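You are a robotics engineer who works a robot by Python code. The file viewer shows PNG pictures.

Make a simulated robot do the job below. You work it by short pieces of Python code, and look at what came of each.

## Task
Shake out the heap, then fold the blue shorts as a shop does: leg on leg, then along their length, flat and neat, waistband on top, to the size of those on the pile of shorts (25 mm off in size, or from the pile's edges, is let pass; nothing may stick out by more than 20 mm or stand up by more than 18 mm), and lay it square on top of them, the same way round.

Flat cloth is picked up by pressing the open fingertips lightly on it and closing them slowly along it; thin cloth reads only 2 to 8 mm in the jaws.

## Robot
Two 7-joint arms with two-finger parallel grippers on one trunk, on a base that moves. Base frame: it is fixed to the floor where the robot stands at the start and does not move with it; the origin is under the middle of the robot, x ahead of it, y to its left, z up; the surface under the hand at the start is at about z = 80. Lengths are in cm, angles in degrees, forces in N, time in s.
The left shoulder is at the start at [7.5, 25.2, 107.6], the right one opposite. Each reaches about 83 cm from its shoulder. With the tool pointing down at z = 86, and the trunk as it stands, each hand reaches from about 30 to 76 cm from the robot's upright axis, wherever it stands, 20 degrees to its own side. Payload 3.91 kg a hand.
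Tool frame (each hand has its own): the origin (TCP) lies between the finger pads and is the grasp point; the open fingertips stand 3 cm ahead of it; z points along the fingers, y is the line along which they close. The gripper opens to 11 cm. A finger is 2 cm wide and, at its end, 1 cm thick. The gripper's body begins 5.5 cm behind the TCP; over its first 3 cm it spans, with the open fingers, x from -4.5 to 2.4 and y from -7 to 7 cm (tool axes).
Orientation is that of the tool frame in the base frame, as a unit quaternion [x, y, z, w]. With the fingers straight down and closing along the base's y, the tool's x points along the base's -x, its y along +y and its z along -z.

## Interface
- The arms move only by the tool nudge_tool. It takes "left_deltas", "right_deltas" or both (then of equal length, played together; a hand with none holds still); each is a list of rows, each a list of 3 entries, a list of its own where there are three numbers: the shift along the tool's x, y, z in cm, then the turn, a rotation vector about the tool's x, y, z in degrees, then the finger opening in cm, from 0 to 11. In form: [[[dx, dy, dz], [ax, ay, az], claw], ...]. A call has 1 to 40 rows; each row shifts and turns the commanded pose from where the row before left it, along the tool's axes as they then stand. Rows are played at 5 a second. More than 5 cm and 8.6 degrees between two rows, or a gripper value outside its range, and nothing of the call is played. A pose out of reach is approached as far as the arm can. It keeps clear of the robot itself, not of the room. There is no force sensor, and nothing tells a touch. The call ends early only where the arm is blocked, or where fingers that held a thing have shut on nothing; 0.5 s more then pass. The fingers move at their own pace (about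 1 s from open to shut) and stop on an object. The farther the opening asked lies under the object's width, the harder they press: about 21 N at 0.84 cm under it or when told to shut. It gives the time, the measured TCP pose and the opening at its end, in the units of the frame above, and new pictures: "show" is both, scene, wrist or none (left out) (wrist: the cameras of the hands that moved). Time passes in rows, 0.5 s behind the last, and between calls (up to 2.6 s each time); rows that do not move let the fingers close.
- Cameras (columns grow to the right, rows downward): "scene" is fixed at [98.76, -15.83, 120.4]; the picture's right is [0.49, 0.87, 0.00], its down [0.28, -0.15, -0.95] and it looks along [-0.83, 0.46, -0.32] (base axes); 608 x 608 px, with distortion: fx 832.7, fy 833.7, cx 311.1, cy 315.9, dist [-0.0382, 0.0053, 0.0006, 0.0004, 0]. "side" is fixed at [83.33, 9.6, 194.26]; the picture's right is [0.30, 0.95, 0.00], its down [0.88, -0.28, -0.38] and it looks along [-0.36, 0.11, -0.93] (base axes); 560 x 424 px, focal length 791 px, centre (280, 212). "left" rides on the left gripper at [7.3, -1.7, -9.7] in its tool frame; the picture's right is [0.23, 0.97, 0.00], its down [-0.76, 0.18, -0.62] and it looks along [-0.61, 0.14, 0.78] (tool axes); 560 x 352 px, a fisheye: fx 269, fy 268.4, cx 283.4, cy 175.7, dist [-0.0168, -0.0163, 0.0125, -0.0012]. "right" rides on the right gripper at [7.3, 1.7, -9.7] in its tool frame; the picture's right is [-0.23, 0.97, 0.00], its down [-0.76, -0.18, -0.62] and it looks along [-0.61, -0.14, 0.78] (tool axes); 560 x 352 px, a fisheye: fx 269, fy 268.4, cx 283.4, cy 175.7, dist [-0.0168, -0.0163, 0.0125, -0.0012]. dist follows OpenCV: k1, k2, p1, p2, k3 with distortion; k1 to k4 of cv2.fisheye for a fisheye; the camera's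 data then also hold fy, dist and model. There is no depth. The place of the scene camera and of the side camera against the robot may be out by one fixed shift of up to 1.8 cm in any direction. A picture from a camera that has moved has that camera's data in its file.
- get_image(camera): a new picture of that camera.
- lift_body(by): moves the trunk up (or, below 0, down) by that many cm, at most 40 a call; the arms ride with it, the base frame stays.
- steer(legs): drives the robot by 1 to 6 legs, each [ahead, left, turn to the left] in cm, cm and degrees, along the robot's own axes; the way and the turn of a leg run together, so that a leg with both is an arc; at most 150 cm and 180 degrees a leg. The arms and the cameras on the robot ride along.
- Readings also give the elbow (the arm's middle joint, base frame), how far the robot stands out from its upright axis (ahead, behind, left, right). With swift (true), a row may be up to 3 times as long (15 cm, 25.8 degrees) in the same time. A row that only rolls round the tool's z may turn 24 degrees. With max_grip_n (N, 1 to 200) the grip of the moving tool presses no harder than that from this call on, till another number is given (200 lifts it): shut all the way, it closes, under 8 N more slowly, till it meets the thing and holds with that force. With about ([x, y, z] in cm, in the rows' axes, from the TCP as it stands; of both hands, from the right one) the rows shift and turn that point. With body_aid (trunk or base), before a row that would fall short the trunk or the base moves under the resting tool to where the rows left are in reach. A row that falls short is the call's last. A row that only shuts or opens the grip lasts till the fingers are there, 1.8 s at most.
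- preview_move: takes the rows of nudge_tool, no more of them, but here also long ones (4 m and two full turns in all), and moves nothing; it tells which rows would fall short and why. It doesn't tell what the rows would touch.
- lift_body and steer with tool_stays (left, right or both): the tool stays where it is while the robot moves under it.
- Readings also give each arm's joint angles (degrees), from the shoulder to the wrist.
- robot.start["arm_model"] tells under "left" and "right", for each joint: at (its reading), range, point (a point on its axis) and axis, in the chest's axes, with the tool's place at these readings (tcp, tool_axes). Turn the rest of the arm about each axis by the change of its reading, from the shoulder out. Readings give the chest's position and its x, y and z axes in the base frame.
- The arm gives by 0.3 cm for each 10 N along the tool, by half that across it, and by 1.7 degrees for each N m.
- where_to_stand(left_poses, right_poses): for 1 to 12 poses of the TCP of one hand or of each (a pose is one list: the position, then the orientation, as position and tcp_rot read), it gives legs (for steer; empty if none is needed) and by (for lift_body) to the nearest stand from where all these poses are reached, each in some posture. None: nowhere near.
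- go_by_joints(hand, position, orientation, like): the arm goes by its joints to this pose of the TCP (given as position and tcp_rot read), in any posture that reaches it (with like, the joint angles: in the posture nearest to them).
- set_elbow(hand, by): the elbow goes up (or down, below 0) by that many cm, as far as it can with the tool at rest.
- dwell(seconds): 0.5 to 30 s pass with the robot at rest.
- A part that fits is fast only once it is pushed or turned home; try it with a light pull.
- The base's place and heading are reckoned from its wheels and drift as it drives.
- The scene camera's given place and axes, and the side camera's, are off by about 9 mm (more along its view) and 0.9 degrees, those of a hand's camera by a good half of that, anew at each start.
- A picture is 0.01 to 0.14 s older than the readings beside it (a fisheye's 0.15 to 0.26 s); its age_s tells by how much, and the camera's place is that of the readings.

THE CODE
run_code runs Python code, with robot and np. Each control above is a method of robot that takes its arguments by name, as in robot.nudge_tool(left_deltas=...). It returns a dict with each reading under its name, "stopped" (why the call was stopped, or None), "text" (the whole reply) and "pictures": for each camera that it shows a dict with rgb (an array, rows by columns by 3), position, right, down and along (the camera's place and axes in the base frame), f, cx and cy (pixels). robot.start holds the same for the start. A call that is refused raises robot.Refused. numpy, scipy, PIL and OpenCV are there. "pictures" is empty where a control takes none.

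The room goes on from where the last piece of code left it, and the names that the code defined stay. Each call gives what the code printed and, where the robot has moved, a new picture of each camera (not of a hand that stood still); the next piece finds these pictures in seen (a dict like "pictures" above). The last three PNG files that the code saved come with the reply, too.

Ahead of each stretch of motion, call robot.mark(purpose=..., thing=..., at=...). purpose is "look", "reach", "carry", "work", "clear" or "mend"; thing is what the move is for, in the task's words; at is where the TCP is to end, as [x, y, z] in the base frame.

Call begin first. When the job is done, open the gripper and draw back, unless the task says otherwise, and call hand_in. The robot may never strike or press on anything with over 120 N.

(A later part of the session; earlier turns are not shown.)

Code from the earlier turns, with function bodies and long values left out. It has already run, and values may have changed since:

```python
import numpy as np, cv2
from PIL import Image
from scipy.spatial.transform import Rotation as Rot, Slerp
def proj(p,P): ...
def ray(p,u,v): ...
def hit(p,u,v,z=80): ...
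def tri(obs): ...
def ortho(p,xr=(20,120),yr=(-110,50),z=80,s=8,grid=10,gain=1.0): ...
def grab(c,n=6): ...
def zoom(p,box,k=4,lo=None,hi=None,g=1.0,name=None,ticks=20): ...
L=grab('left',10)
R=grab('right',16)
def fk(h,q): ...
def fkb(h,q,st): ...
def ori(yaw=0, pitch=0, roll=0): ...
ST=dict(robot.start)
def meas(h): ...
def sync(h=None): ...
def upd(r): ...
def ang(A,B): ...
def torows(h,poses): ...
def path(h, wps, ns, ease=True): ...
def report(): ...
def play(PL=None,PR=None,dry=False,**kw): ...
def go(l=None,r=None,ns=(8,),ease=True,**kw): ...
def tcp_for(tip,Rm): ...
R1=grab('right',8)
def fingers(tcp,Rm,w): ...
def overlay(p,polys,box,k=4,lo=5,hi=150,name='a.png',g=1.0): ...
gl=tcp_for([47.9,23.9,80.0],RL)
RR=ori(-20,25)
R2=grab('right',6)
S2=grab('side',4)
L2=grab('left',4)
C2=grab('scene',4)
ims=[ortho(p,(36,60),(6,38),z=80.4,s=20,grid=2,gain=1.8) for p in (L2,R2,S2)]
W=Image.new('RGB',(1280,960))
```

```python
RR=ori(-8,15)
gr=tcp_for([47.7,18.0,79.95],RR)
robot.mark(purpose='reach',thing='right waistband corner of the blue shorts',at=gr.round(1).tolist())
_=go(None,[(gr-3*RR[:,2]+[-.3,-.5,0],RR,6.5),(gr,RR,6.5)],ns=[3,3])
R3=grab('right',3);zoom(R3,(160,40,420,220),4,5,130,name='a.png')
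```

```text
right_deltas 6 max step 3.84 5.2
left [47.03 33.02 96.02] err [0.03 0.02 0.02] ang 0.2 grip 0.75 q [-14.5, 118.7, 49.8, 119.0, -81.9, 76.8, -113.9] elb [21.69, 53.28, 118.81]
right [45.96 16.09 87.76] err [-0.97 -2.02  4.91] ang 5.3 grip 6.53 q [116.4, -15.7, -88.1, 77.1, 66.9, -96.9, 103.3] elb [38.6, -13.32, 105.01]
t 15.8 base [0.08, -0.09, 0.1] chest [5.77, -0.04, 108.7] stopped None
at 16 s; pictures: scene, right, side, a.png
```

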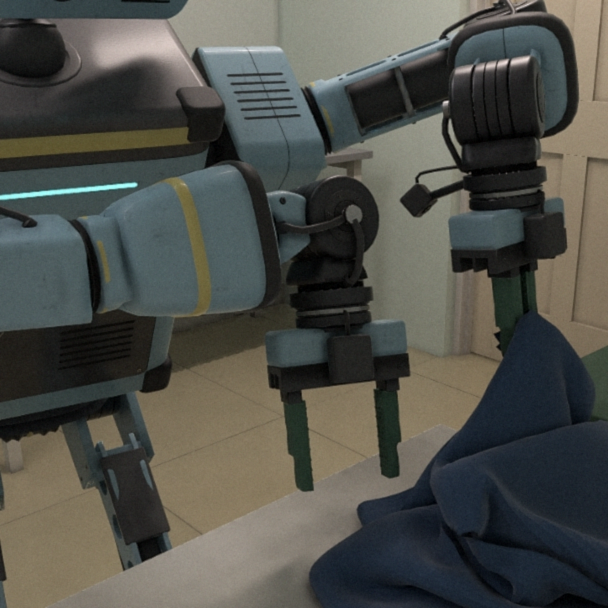

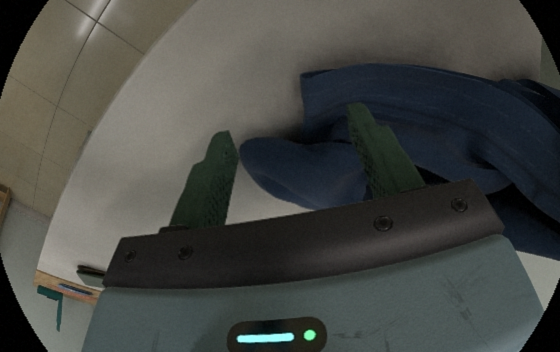

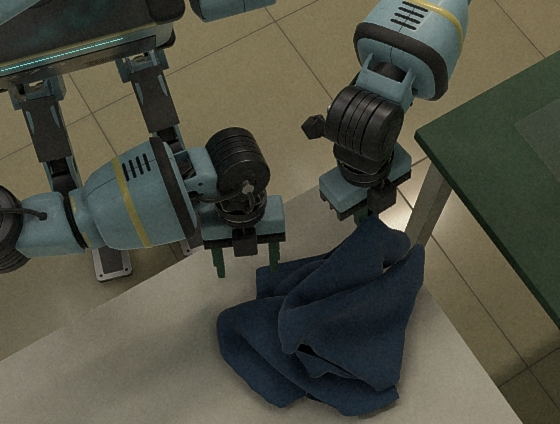

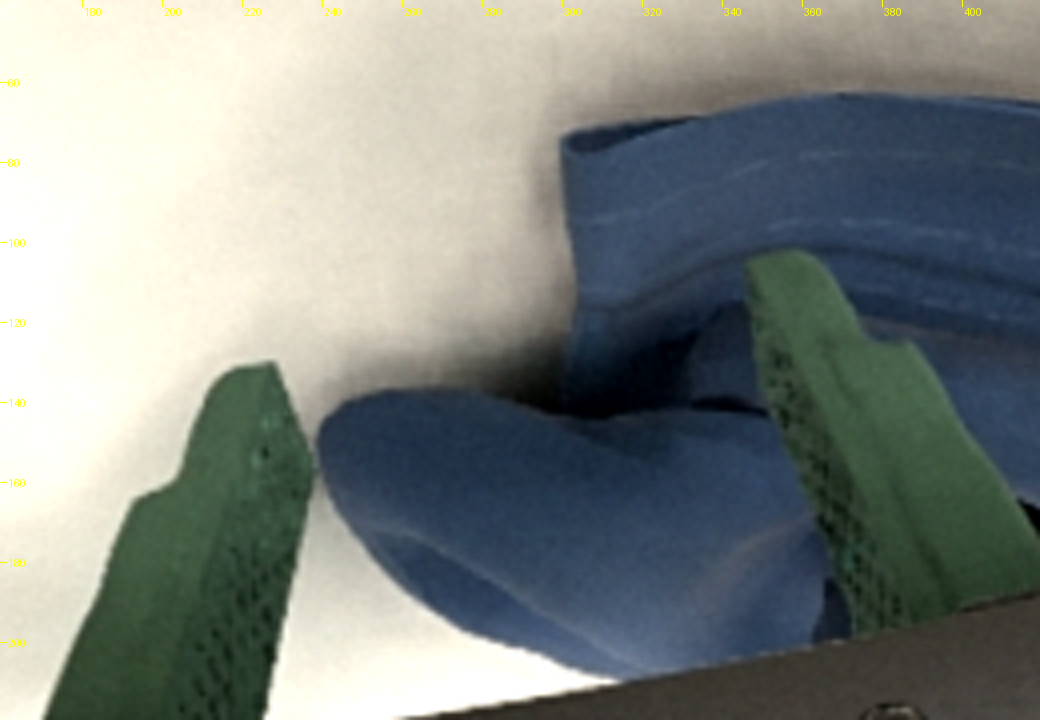

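```python
print(_['text'])
sync('right')
_p=go(None,[(gr,RR,6.5)],ns=[3],dry=True)
print({k:v for k,v in _p.items() if k not in('text','pictures')})
q=Rot.from_matrix(RR).as_quat()
print(robot.where_to_stand(right_poses=[list(map(float,gr))+list(map(float,q))])['text'])
```

```text
t: 15.8
left_position: [47.03, 33.02, 96.02]
left_tcp_rot: [-0.132, 0.987, 0.012, 0.086]
left_gripper_width: 0.75
left_joint angles: [-14.5, 118.7, 49.8, 119.0, -81.9, 76.8, -113.9]
left_elbow: [21.69, 53.28, 118.81]
right_position: [45.96, 16.09, 87.76]
right_tcp_rot: [0.105, 0.982, -0.02, 0.157]
right_gripper_width: 6.53
right_joint angles: [116.4, -15.7, -88.1, 77.1, 66.9, -96.9, 103.3]
right_elbow: [38.6, -13.32, 105.01]
right hand out of reach, approached as far as the arm can: row 3 (row 3: the arm would meet the robot's body; short by 2.6 cm and 5.0 degrees)
right joints allow a turn about the tool's z of: [70.0, 0.0]
trunk travel left (down, up): [-33.9, 17.5]
robot x, y, heading: [0.08, -0.09, 0.1]
stands out: [51.0, 31.0, 61.0, 32.0]
chest position: [5.77, -0.04, 108.7]
chest axes: [[0.8537, 0.0, -0.5207], [0.0001, 1.0, 0.0001], [0.5207, -0.0001, 0.8537]]
right_deltas 3 max step 2.28 1.78
right hand would fall short: row 2, 3 (row 2: the arm would meet the robot's body; short by 2.3 cm and 2.0 degrees; no clear posture reaches the last pose from here; it does with the base 7.1 cm ahead and 7.1 to the left; it does with the tool turned by [12.0, 9.0, 3.0] degrees about the base axes; with body_aid the robot looks for a place from which the rows are in reach)
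{'stopped': None, 'right hand would fall short': "row 2, 3 (row 2: the arm would meet the robot's body; short by 2.3 cm and 2.0 degrees; no clear posture reaches the last pose from here; it does with the base 7.1 cm ahead and 7.1 to the left; it does with the tool turned by [12.0, 9.0, 3.0] degrees about the base axes; with body_aid the robot looks for a place from which the rows are in reach)"}
legs: [[0.0, 7.5, 0.0]]
by: 0.0
at 16 s; pictures: scene, side
```

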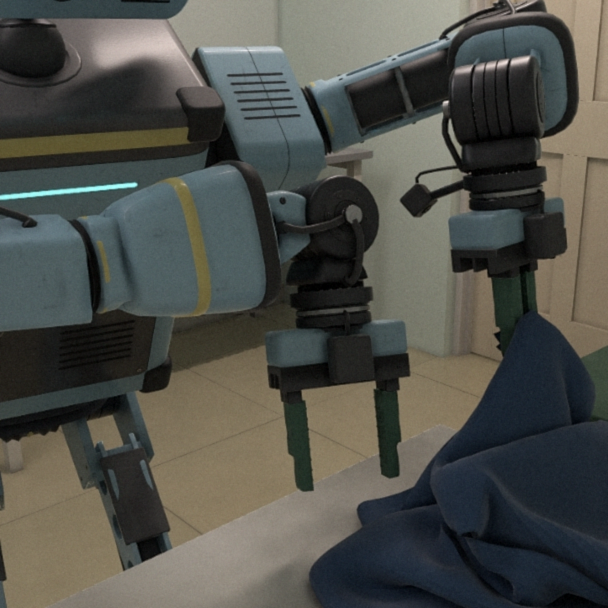

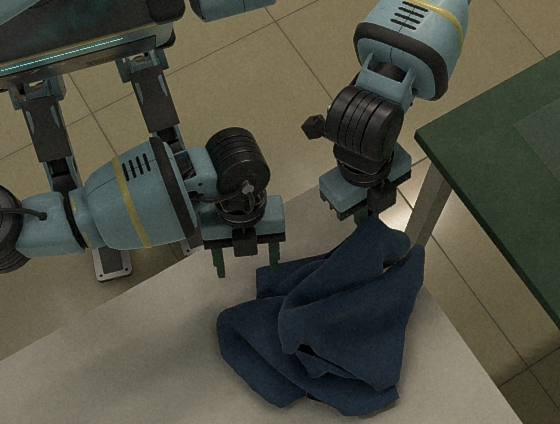

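```python
print('near-left top',tri([(R,101,206.5),(R1,58.5,198.5)]))
print('near-right top',tri([(R,86,241.5),(R1,57.7,219.5)]))
print('far-left top',tri([(L,18.5,186),(R1,151.5,213)]))
print('far-right top',tri([(L,5,198),(R1,133.5,226.3)]))
print('near-left bot',hit(R,105,200.5,79.85),hit(R1,60.5,189.5,79.85),'far-left bot',hit(R1,150.5,206.5,79.85))
ims=[ortho(p,(55,110),(-90,-35),z=82.8,s=10,grid=5,gain=1.5) for p in (R,R1,L)]
W=Image.new('RGB',(1650,550))
for i,I in enumerate(ims):W.paste(I,(550*i,0))
W.save('a.png')
for n,(p,u,v) in dict(farleft=(R1,476,164),farleft0=(R,None,None)).items():
    if u: print(n,hit(p,u,v,79.85))
```

```text
near-left top (array([ 67.18, -56.85,  83.57]), array([0.15, 0.15]))
near-right top (array([ 80.21, -78.22,  83.9 ]), array([0.16, 0.16]))
far-left top (array([ 86.86, -40.61,  83.28]), array([0.46, 0.46]))
far-right top (array([ 96.39, -55.89,  83.67]), array([0.38, 0.38]))
near-left bot [ 68.26650952 -58.33914626  79.85      ] [ 69.56131253 -60.92731772  79.85      ] far-left bot [ 92.28933605 -45.75190388  79.85      ]
farleft [104.91931193  51.72016203  79.85      ]
at 16 s; pictures: a.png
```

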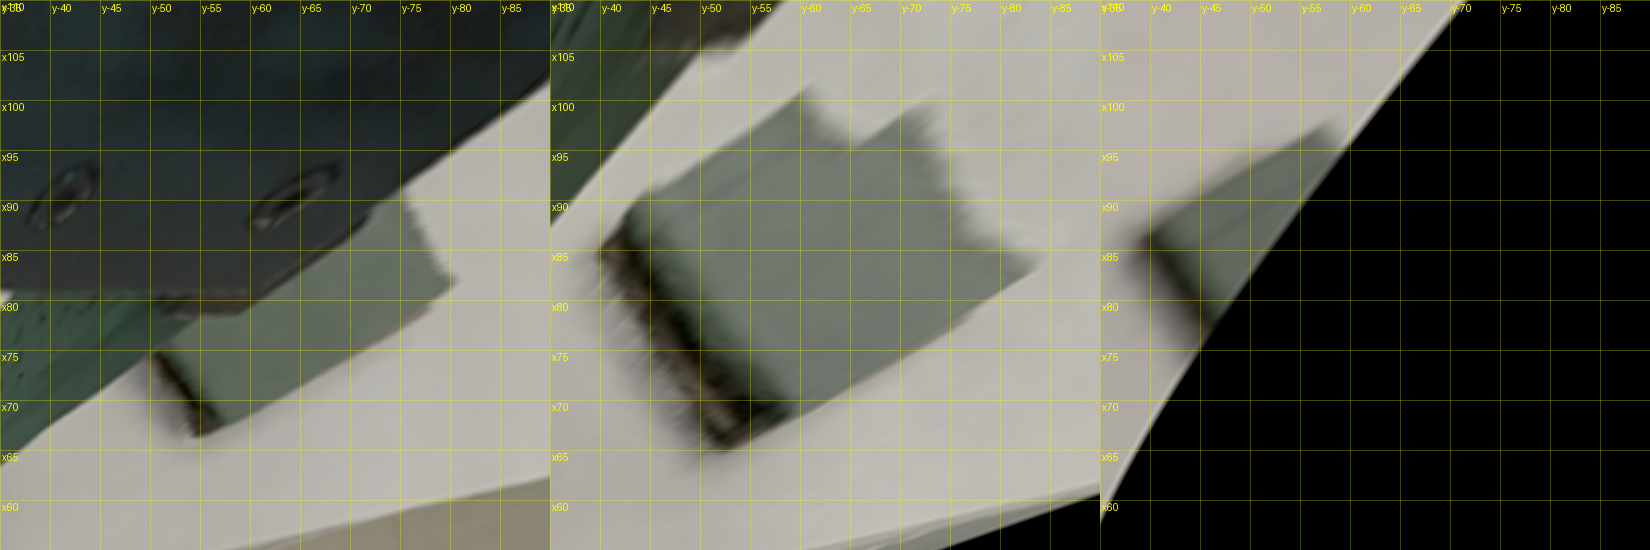

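```python
robot.mark(purpose='reach',thing='right waistband corner of the blue shorts',at=gr.round(1).tolist())
r=robot.steer(legs=[[0,0,15]],tool_stays='both');upd(r);print(r['text']);sync()
R3=grab('right',4)
gr=tcp_for([47.7,18.0,79.95],RR)
overlay(R3,fingers(gr,RR,6.5),(160,20,420,200),4,hi=130)
_=go(None,[(gr,RR,6.5)],ns=[4],dry=True)
```

```text
t: 18.6
left_position: [47.0, 33.06, 96.01]
left_tcp_rot: [-0.131, 0.988, 0.011, 0.086]
left_gripper_width: 0.75
left_joint angles: [-25.0, 143.1, 57.9, 104.1, -75.0, 69.3, -120.8]
left_elbow: [19.51, 49.89, 121.7]
right_position: [45.97, 16.08, 87.76]
right_tcp_rot: [0.102, 0.982, -0.017, 0.159]
right_gripper_width: 6.53
right_joint angles: [115.4, 3.8, -86.4, 95.1, 67.7, -102.0, 115.6]
right_elbow: [45.7, -13.02, 104.11]
trunk travel left (down, up): [-33.8, 17.6]
robot x, y, heading: [-0.06, -0.56, 15.0]
stands out: [58.0, 31.0, 51.0, 32.0]
chest position: [5.63, 1.48, 108.51]
chest axes: [[0.8236, 0.2215, -0.5222], [-0.2596, 0.9657, 0.0001], [0.5043, 0.1355, 0.8528]]
right_deltas 4 max step 1.69 1.29
every row is in reach
at 19 s; pictures: scene, side, a.png
```

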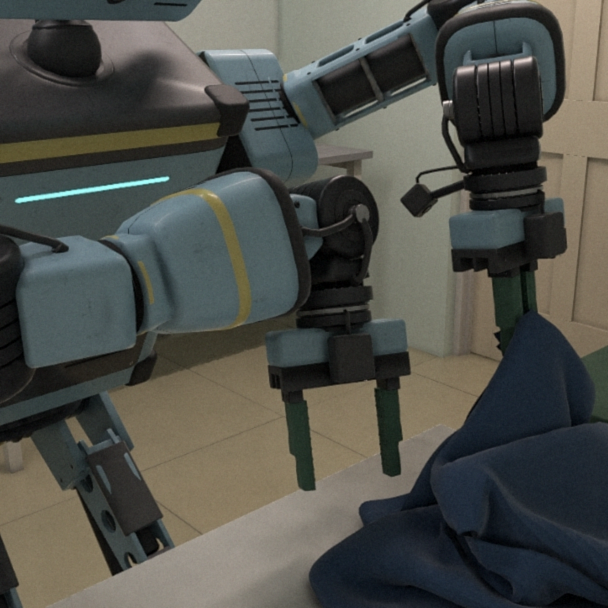

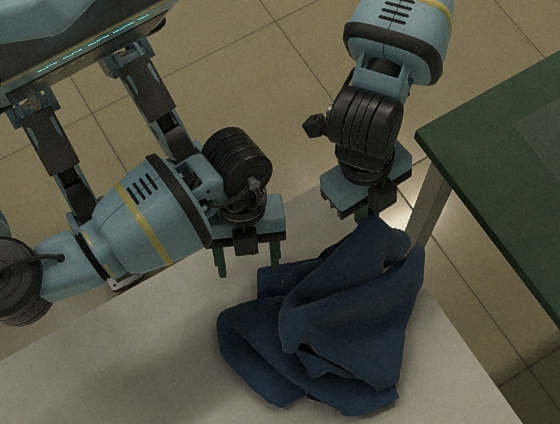

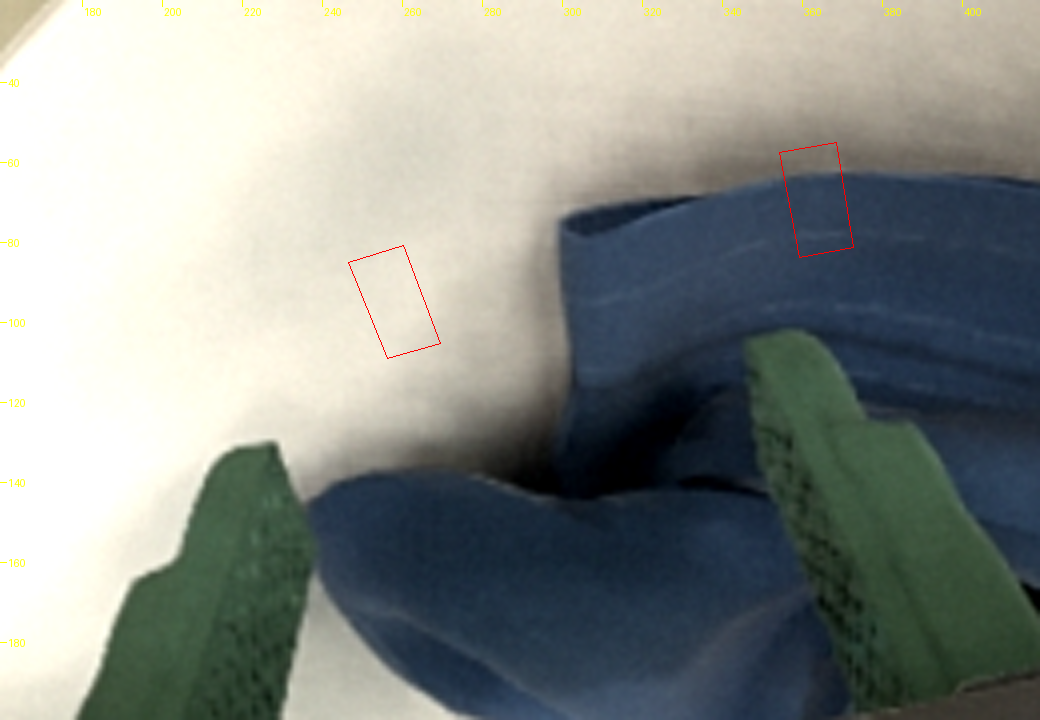

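```python
S3=grab('side',3)
for z in(80.2,81,82): print(z,hit(R3,299.5,73.5,z).round(1),hit(S3,257.5,268.5,z).round(1),hit(R3,302,117,z).round(1),hit(R3,370,62.5,z).round(1))
gr=tcp_for([48.4,18.6,79.95],RR)
overlay(R3,fingers(gr,RR,6.5),(160,20,420,200),4,hi=130)
robot.mark(purpose='reach',thing='right waistband corner of the blue shorts',at=gr.round(1).tolist())
_=go(None,[(gr+[-.5,-.4,1.5],RR,6.5),(gr,RR,6.5)],ns=[2,2])
```

```text
80.2 [46.6 17.6 80.2] [46.7 17.6 80.2] [50.4 16.3 80.2] [47.6 22.2 80.2]
81 [46.  17.7 81. ] [47.  17.5 81. ] [49.6 16.5 81. ] [47.  22.1 81. ]
82 [45.3 17.9 82. ] [47.3 17.5 82. ] [48.7 16.7 82. ] [46.2 21.9 82. ]
right_deltas 4 max step 2.13 2.57
left [46.92 33.01 96.03] err [-0.08 -0.05  0.02] ang 0.1 grip 0.75 q [-25.0, 143.1, 57.8, 104.2, -75.1, 69.2, -120.7] elb [19.51, 49.89, 121.7]
right [47.55 18.84 83.48] err [-0.08  0.13  0.63] ang 0.9 grip 6.46 q [111.2, 0.9, -87.9, 85.6, 64.9, -94.9, 106.9] elb [44.81, -11.5, 101.69]
t 20.1 base [-0.06, -0.56, 15.0] chest [5.53, 1.44, 108.52] stopped None
at 20 s; pictures: scene, right, side, a.png
```

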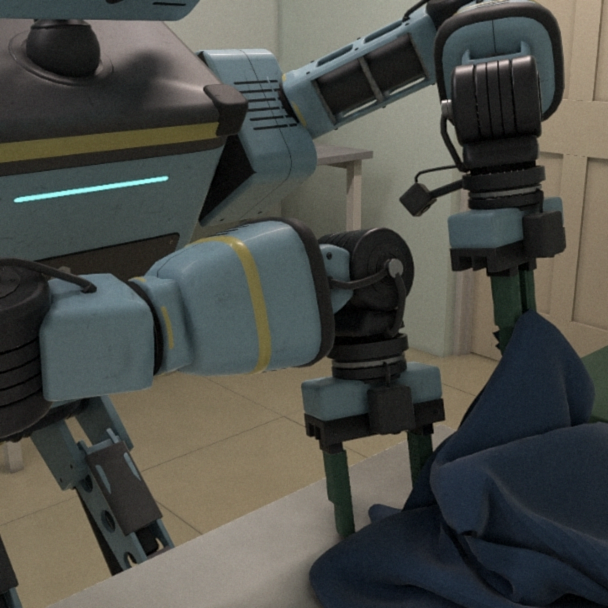

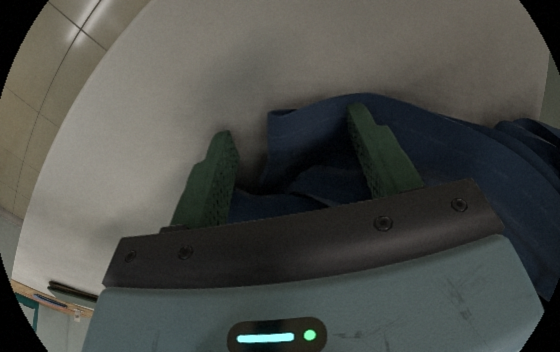

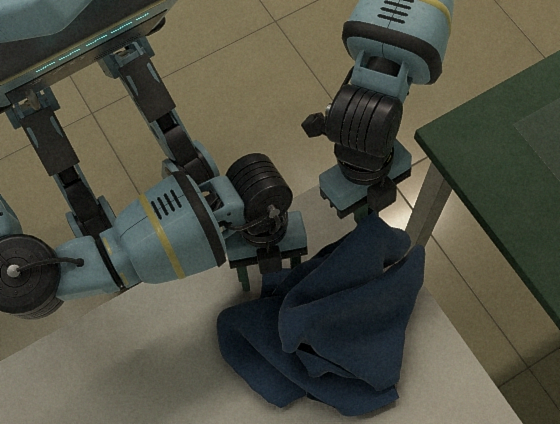

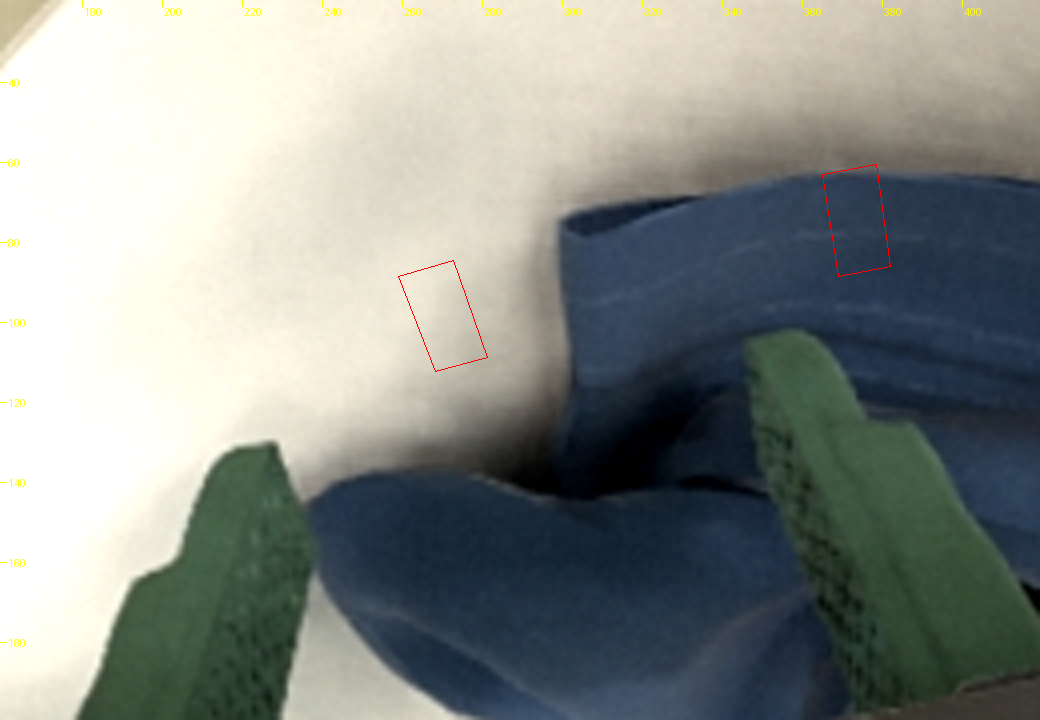

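```python
robot.mark(purpose='work',thing='pinch the right waistband corner',at=(gr+[0,0,.3]).round(1).tolist())
_=go(None,[(gr+[0,0,.3],None,5),(None,None,0)],ns=[1,3])
R4=grab('right',4);zoom(R4,(160,60,420,240),4,5,110,name='a.png')
```

```text
right_deltas 4 max step 0.3 0.0
left [46.95 33.04 95.98] err [-0.05 -0.02 -0.03] ang 0.0 grip 0.76 q [-25.0, 143.1, 57.8, 104.1, -75.0, 69.3, -120.8] elb [19.61, 49.91, 121.71]
right [47.54 18.89 83.51] err [-0.09  0.18  0.36] ang 0.7 grip 0.87 q [111.2, 0.8, -87.6, 85.6, 65.1, -95.1, 106.6] elb [44.8, -11.39, 101.71]
t 22.0 base [-0.06, -0.56, 15.0] chest [5.57, 1.52, 108.52] stopped None
at 22 s; pictures: scene, right, side, a.png
```

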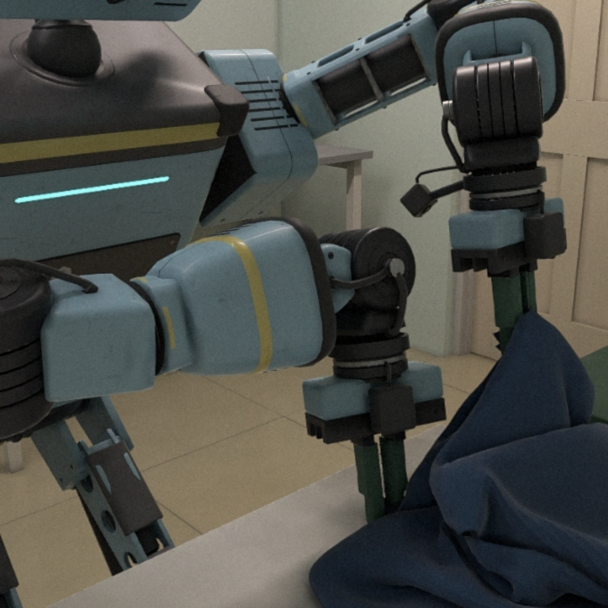

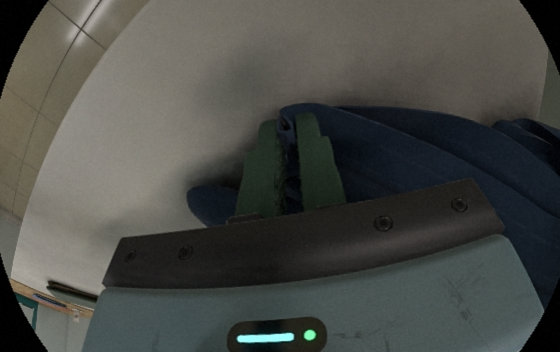

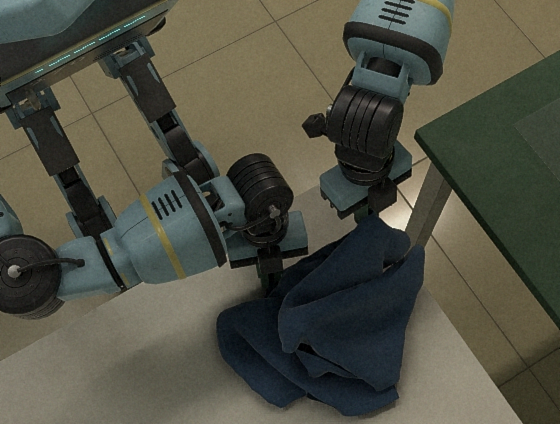

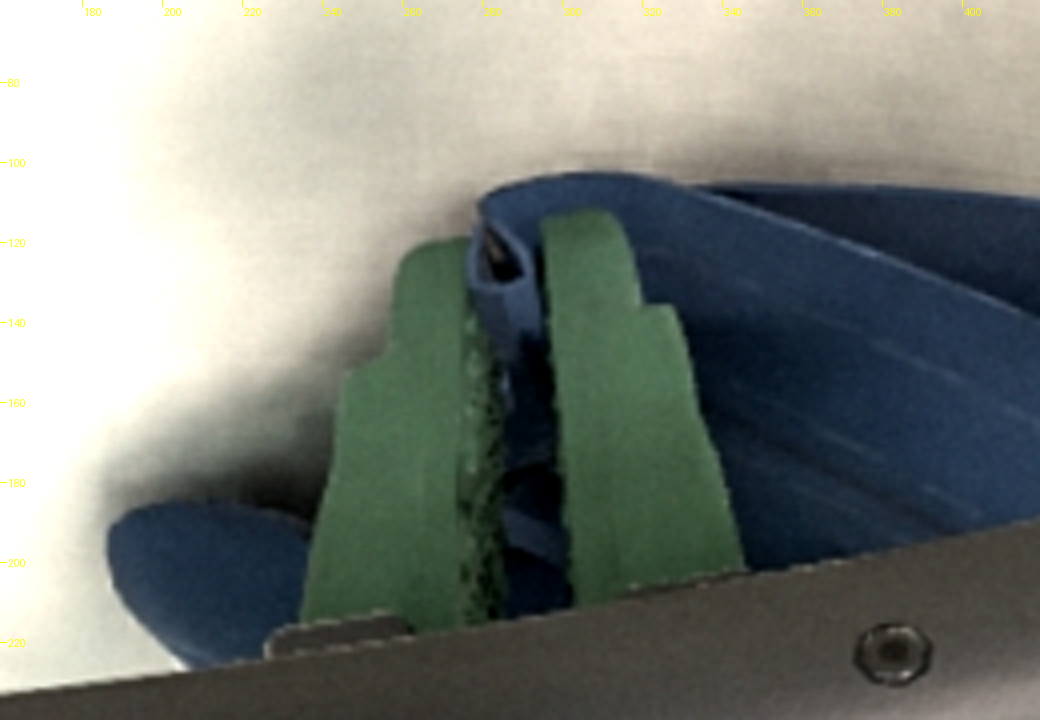

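```python
def rb(x,y,z):
    bx,by,h=ST['robot x, y, heading'];c,s_=np.cos(np.radians(h)),np.sin(np.radians(h))
    return np.array([bx+c*x-s_*y,by+s_*x+c*y,z])
def inrb(p):
    bx,by,h=ST['robot x, y, heading'];c,s_=np.cos(np.radians(h)),np.sin(np.radians(h));d=np.array(p[:2])-[bx,by]
    return np.array([c*d[0]+s_*d[1],-s_*d[0]+c*d[1],p[2]])
def hd(): return ST['robot x, y, heading'][2]
def safe(l=None,r=None,ns=(8,),ease=True,**kw):
    PL=path('left',l,ns,ease) if l else None;PR=path('right',r,ns,ease) if r else None
    p=play(PL,PR,dry=True)
    if 'every row is in reach' in p['text']: return play(PL,PR,**kw)
    print('NOT PLAYED');return None
lw=[(rb(52,17,103),ori(15,5),0),(rb(50,12,122),ori(15,0),0)]
rw=[(rb(50,-2,98),ori(5,8),0),(rb(50,-12,122),ori(15,0),0)]
robot.mark(purpose='work',thing='lift the blue shorts by the waistband to shake them out',at=rb(50,12,139).round(1).tolist())
res=safe(lw,rw,ns=[5,7])
if res:
    r=robot.lift_body(by=17);upd(r);print(r['text']);sync()
```

```text
left_deltas 12 max step 3.52 0.99
right_deltas 12 max step 4.57 2.95
left hand would fall short: row 7, 8, 9, 10, 11, 12 (row 7: joint 2 at its end (1 is at the shoulder); short by 1.1 cm and 0.0 degrees; another posture of the arm reaches the last pose; with body_aid the robot looks for a place from which the rows are in reach)
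NOT PLAYED
at 22 s; pictures: scene, side
```

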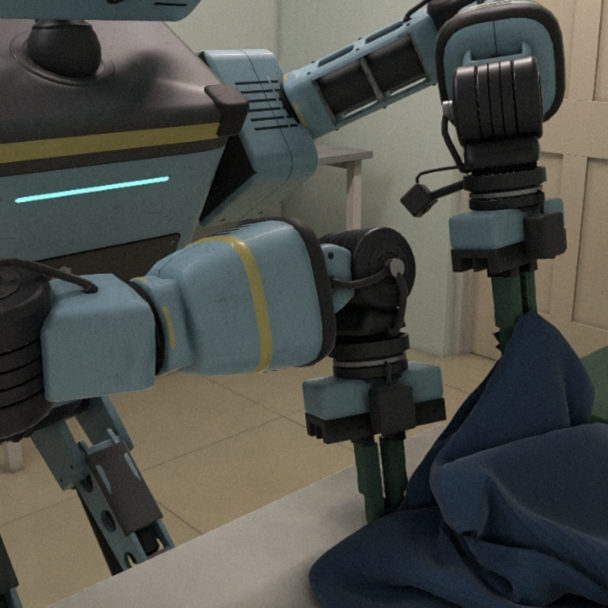

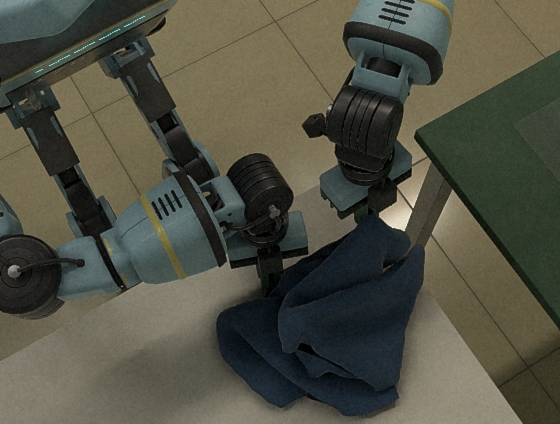

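```python
lw=[(rb(52,22,103),ori(15,5),0),(rb(50,23,122),ori(15,0),0)]
rw=[(rb(50,1,98),ori(5,8),0),(rb(50,-1,122),ori(15,0),0)]
robot.mark(purpose='work',thing='lift the blue shorts by the waistband to shake them out',at=rb(50,23,139).round(1).tolist())
res=safe(lw,rw,ns=[5,7])
if res:
    r=robot.lift_body(by=17);upd(r);print(r['text']);sync()
```

```text
left_deltas 12 max step 3.42 0.99
right_deltas 12 max step 4.24 2.95
every row is in reach
left_deltas 12 max step 3.42 0.99
right_deltas 12 max step 4.24 2.95
left [ 42.29  34.2  122.02] err [ 0.01 -0.4   0.02] ang 1.2 grip 0.82 q [-15.9, 146.7, 82.9, 76.6, -57.2, 113.1, -132.5] elb [17.71, 47.18, 127.19]
right [ 48.23  11.83 122.16] err [-0.27  0.41  0.16] ang 1.2 grip 0.89 q [155.8, 3.8, -81.5, 58.2, 116.2, -114.5, 62.8] elb [39.98, -14.6, 126.69]
t 24.9 base [-0.06, -0.55, 15.1] chest [5.61, 1.54, 108.54] stopped None
t: 25.9
left_position: [42.23, 34.16, 124.16]
left_tcp_rot: [-0.125, 0.992, -0.007, 0.003]
left_gripper_width: 0.82
left_joint angles: [-19.6, 146.8, 86.5, 76.0, -59.5, 114.7, -131.8]
left_elbow: [18.1, 47.3, 128.6]
left hand out of reach, approached as far as the arm can: row 1
right_position: [48.31, 11.77, 124.32]
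right_tcp_rot: [-0.134, 0.991, 0.01, 0.0]
right_gripper_width: 0.89
right_joint angles: [154.6, 3.4, -82.2, 56.9, 116.4, -114.4, 61.7]
right_elbow: [39.49, -14.51, 128.9]
trunk travel left (down, up): [-36.1, 15.4]
robot x, y, heading: [-0.05, -0.56, 15.0]
stands out: [55.0, 30.0, 48.0, 31.0]
chest position: [5.26, 1.41, 110.64]
chest axes: [[0.836, 0.2247, -0.5007], [-0.2596, 0.9657, 0.0], [0.4835, 0.13, 0.8656]]
at 26 s; pictures: scene, right, left, side
```

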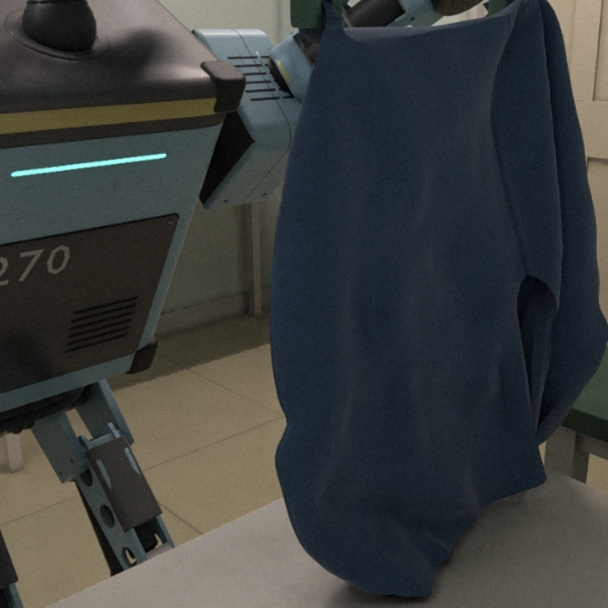

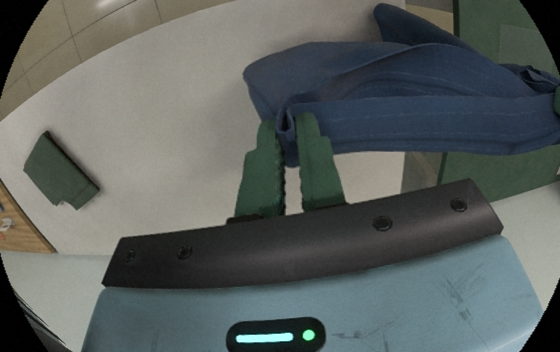

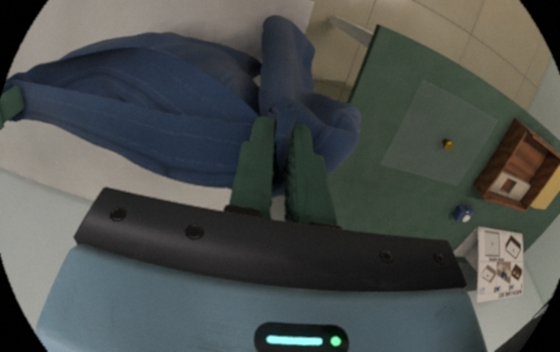

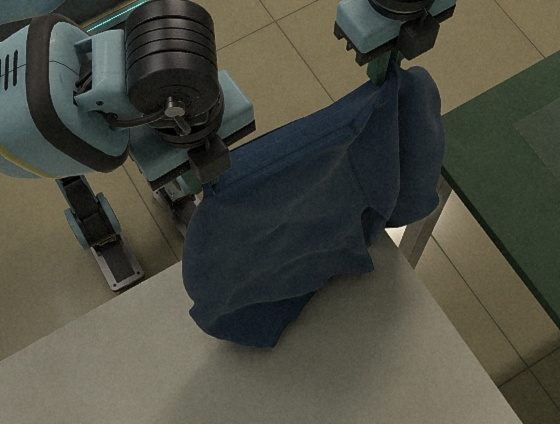

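```python
L5=grab('left',8);R5=grab('right',8);S5=grab('side',8);C5=grab('scene',6)
zoom(L5,(100,0,400,220),4,5,150,name='a.png')
zoom(R5,(330,0,560,180),5,5,150,name='b.png')
W=Image.new('RGB',(1500,1216));W.paste(zoom(S5,(170,40,460,360),3,5,90),(0,0));W.paste(zoom(C5,(260,0,608,608),2,5,90),(850,0));W.save('c.png')
```

```text
at 28 s; pictures: a.png, b.png, c.png
```

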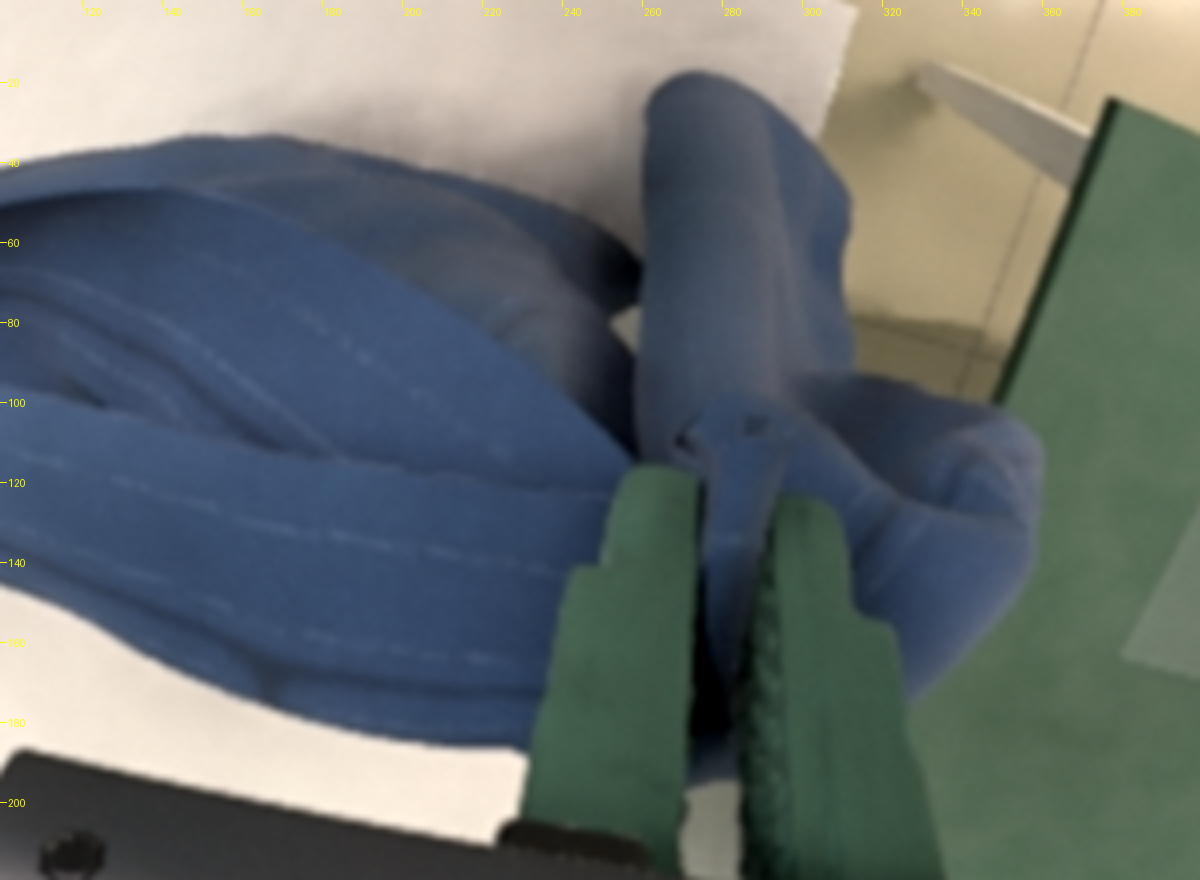

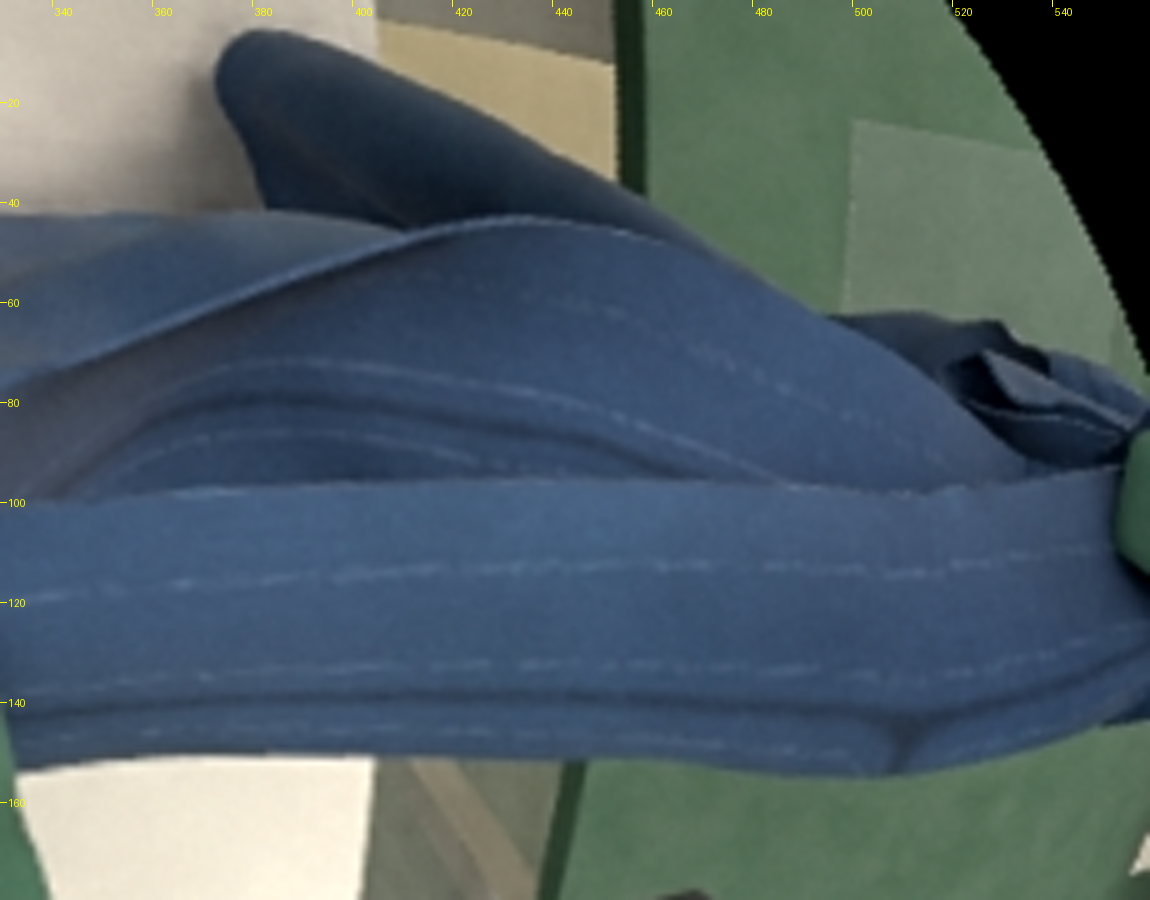

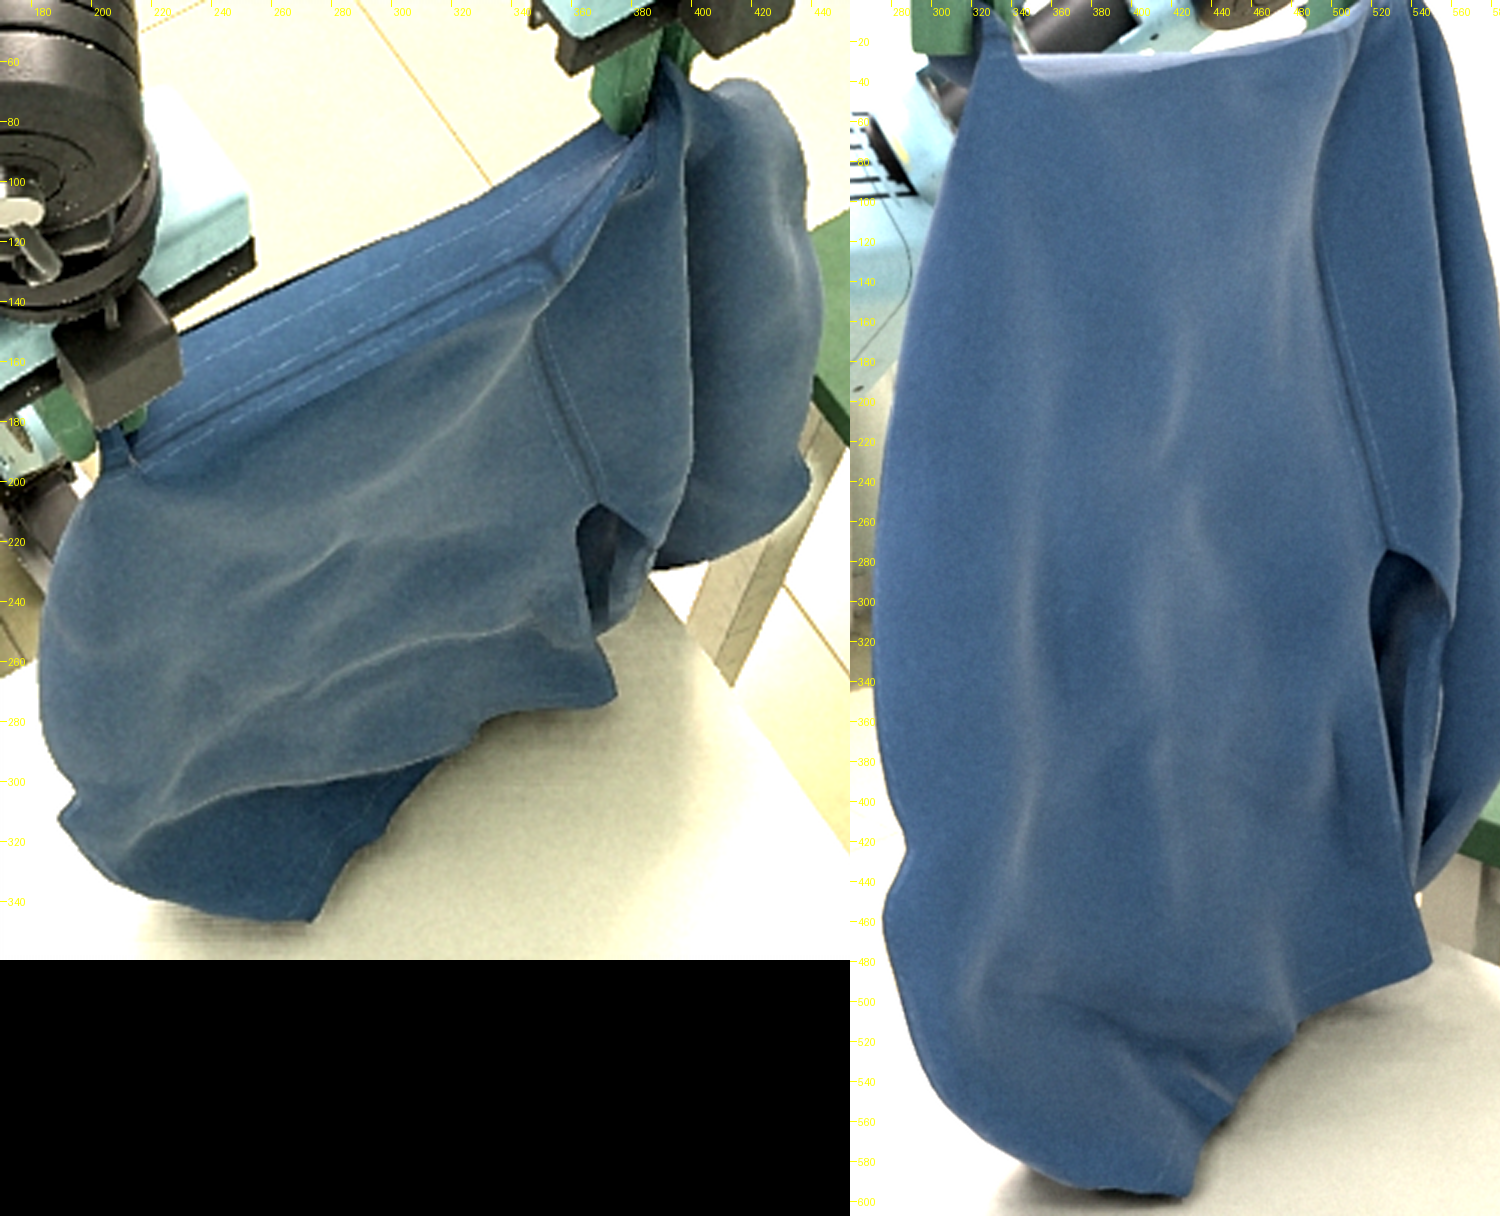

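```python
print(inrb(meas('left')[0]),inrb(meas('right')[0]))
lw=[(rb(58,26,126),ori(15,28),0)]
rw=[(rb(58,3.8,126),ori(15,28),0)]
robot.mark(purpose='mend',thing='blue shorts: lay the waistband out to take its true left corner',at=[66,22,138])
res=safe(lw,rw,ns=[5])
if res:
    r=robot.lift_body(by=13);upd(r);sync();report()
    print([l for l in r['text'].split('\n') if 'reach' in l or 'trunk' in l or 'stands' in l or 'axes' in l])
```

```text
[ 49.82554118  22.59407546 124.16      ] [ 49.90341179  -0.60662358 124.32      ]
left_deltas 5 max step 2.33 5.56
right_deltas 5 max step 2.41 5.58
every row is in reach
left_deltas 5 max step 2.33 5.56
right_deltas 5 max step 2.41 5.58
left [ 49.12  39.88 126.  ] err [-0.12  0.31  0.  ] ang 0.5 grip 0.79 q [-15.1, 142.5, 79.4, 78.6, -77.0, 93.0, -140.0] elb [15.38, 48.79, 129.19]
right [ 55.07  17.96 125.92] err [ 0.08 -0.16 -0.08] ang 0.4 grip 0.87 q [157.4, -3.6, -88.0, 51.0, 96.3, -97.5, 55.0] elb [37.4, -10.8, 129.8]
t 29.9 base [-0.06, -0.56, 15.0] chest [5.24, 1.42, 110.65] stopped None
left [ 49.24  39.87 136.45] err [0. 0. 0.] ang 0.0 grip 0.79 q [-28.2, 146.3, 75.1, 71.8, -76.0, 89.3, -143.8] elb [13.88, 46.51, 140.79]
right [ 55.24  18.   136.28] err [0. 0. 0.] ang 0.0 grip 0.87 q [144.2, -8.0, -92.5, 40.0, 97.9, -94.5, 47.8] elb [33.7, -9.19, 140.29]
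t 31.7 base [-0.05, -0.56, 15.0] chest [2.05, 0.57, 121.72] stopped None
["right hand out of reach, approached as far as the arm can: row 1 (row 1: the arm would meet the robot's body; short by 2.4 cm and 0.0 degrees)", 'trunk travel left (down, up): [-46.7, 4.8]', 'stands out: [60.0, 28.0, 49.0, 31.0]', 'chest axes: [[0.9187, 0.2469, -0.3081], [-0.2596, 0.9657, -0.0001], [0.2976, 0.0801, 0.9513]]']
at 32 s; pictures: scene, right, left, side
```

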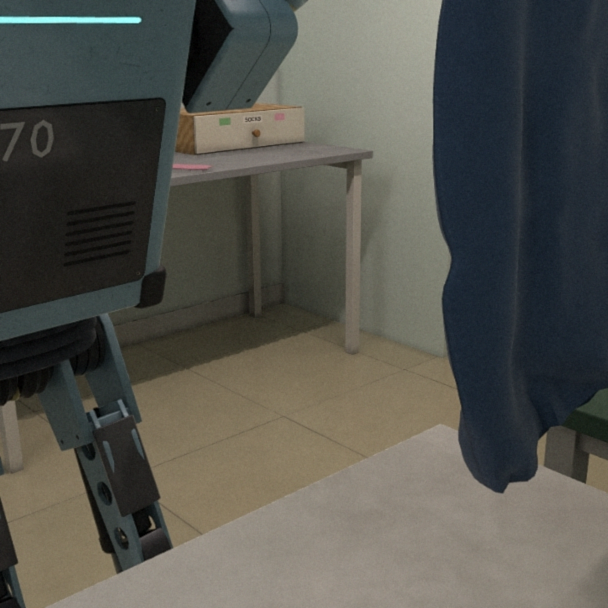

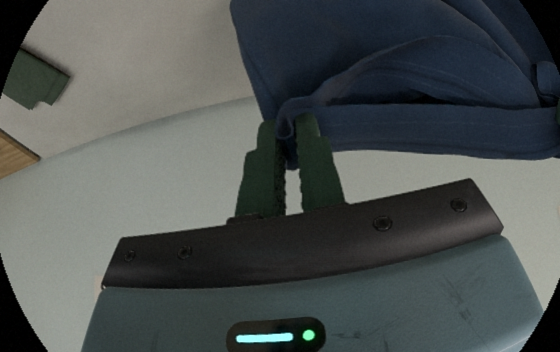

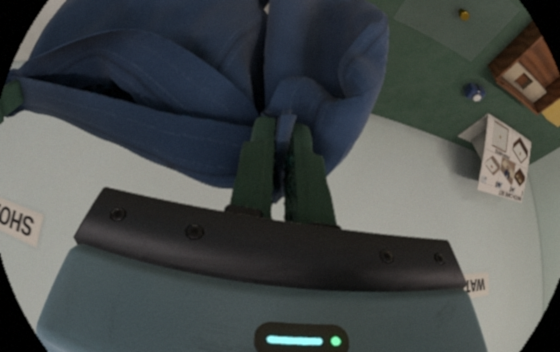

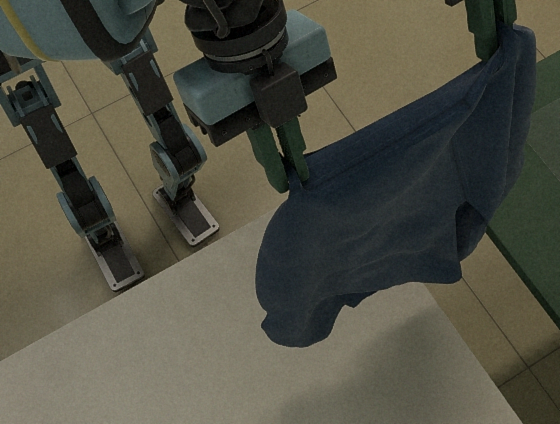

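```python
r=robot.steer(legs=[[11,-22,0]]);upd(r);sync();report()
L6=grab('left',6);S6=grab('side',6);C6=grab('scene',6)
zoom(L6,(160,0,420,200),4,5,150,name='a.png')
W=Image.new('RGB',(1500,1216));W.paste(zoom(S6,(60,160,400,424),2,5,90),(0,0));W.paste(zoom(C6,(200,0,608,608),2,5,90),(680,0));W.save('c.png')
lw=[(rb(55,25,118),ori(15,25),0),(rb(48,23,98),ori(15,15),0),(rb(41,17,85),ori(15,8),0)]
rw=[(rb(55,2.6,118),ori(15,25),0),(rb(48,0.6,98),ori(15,15),0),(rb(41,-5.4,85),ori(15,8),0)]
_=go(lw,rw,ns=[5,6,5],dry=True)
```

```text
left [ 65.59  20.84 136.61] err [0. 0. 0.] ang 0.0 grip 0.79 q [-28.2, 146.3, 75.2, 71.7, -76.0, 89.4, -143.9] elb [30.4, 27.7, 140.89]
right [ 71.4   -1.07 136.49] err [0. 0. 0.] ang 0.0 grip 0.87 q [144.3, -8.0, -92.4, 40.0, 97.9, -94.6, 47.8] elb [49.9, -28.01, 140.3]
t 37.7 base [15.95, -18.62, 14.9] chest [18.23, -18.22, 121.71] stopped None
left_deltas 16 max step 4.37 1.67
right_deltas 16 max step 4.34 1.67
every row is in reach
at 42 s; pictures: scene, right, left, side, a.png, c.png
```

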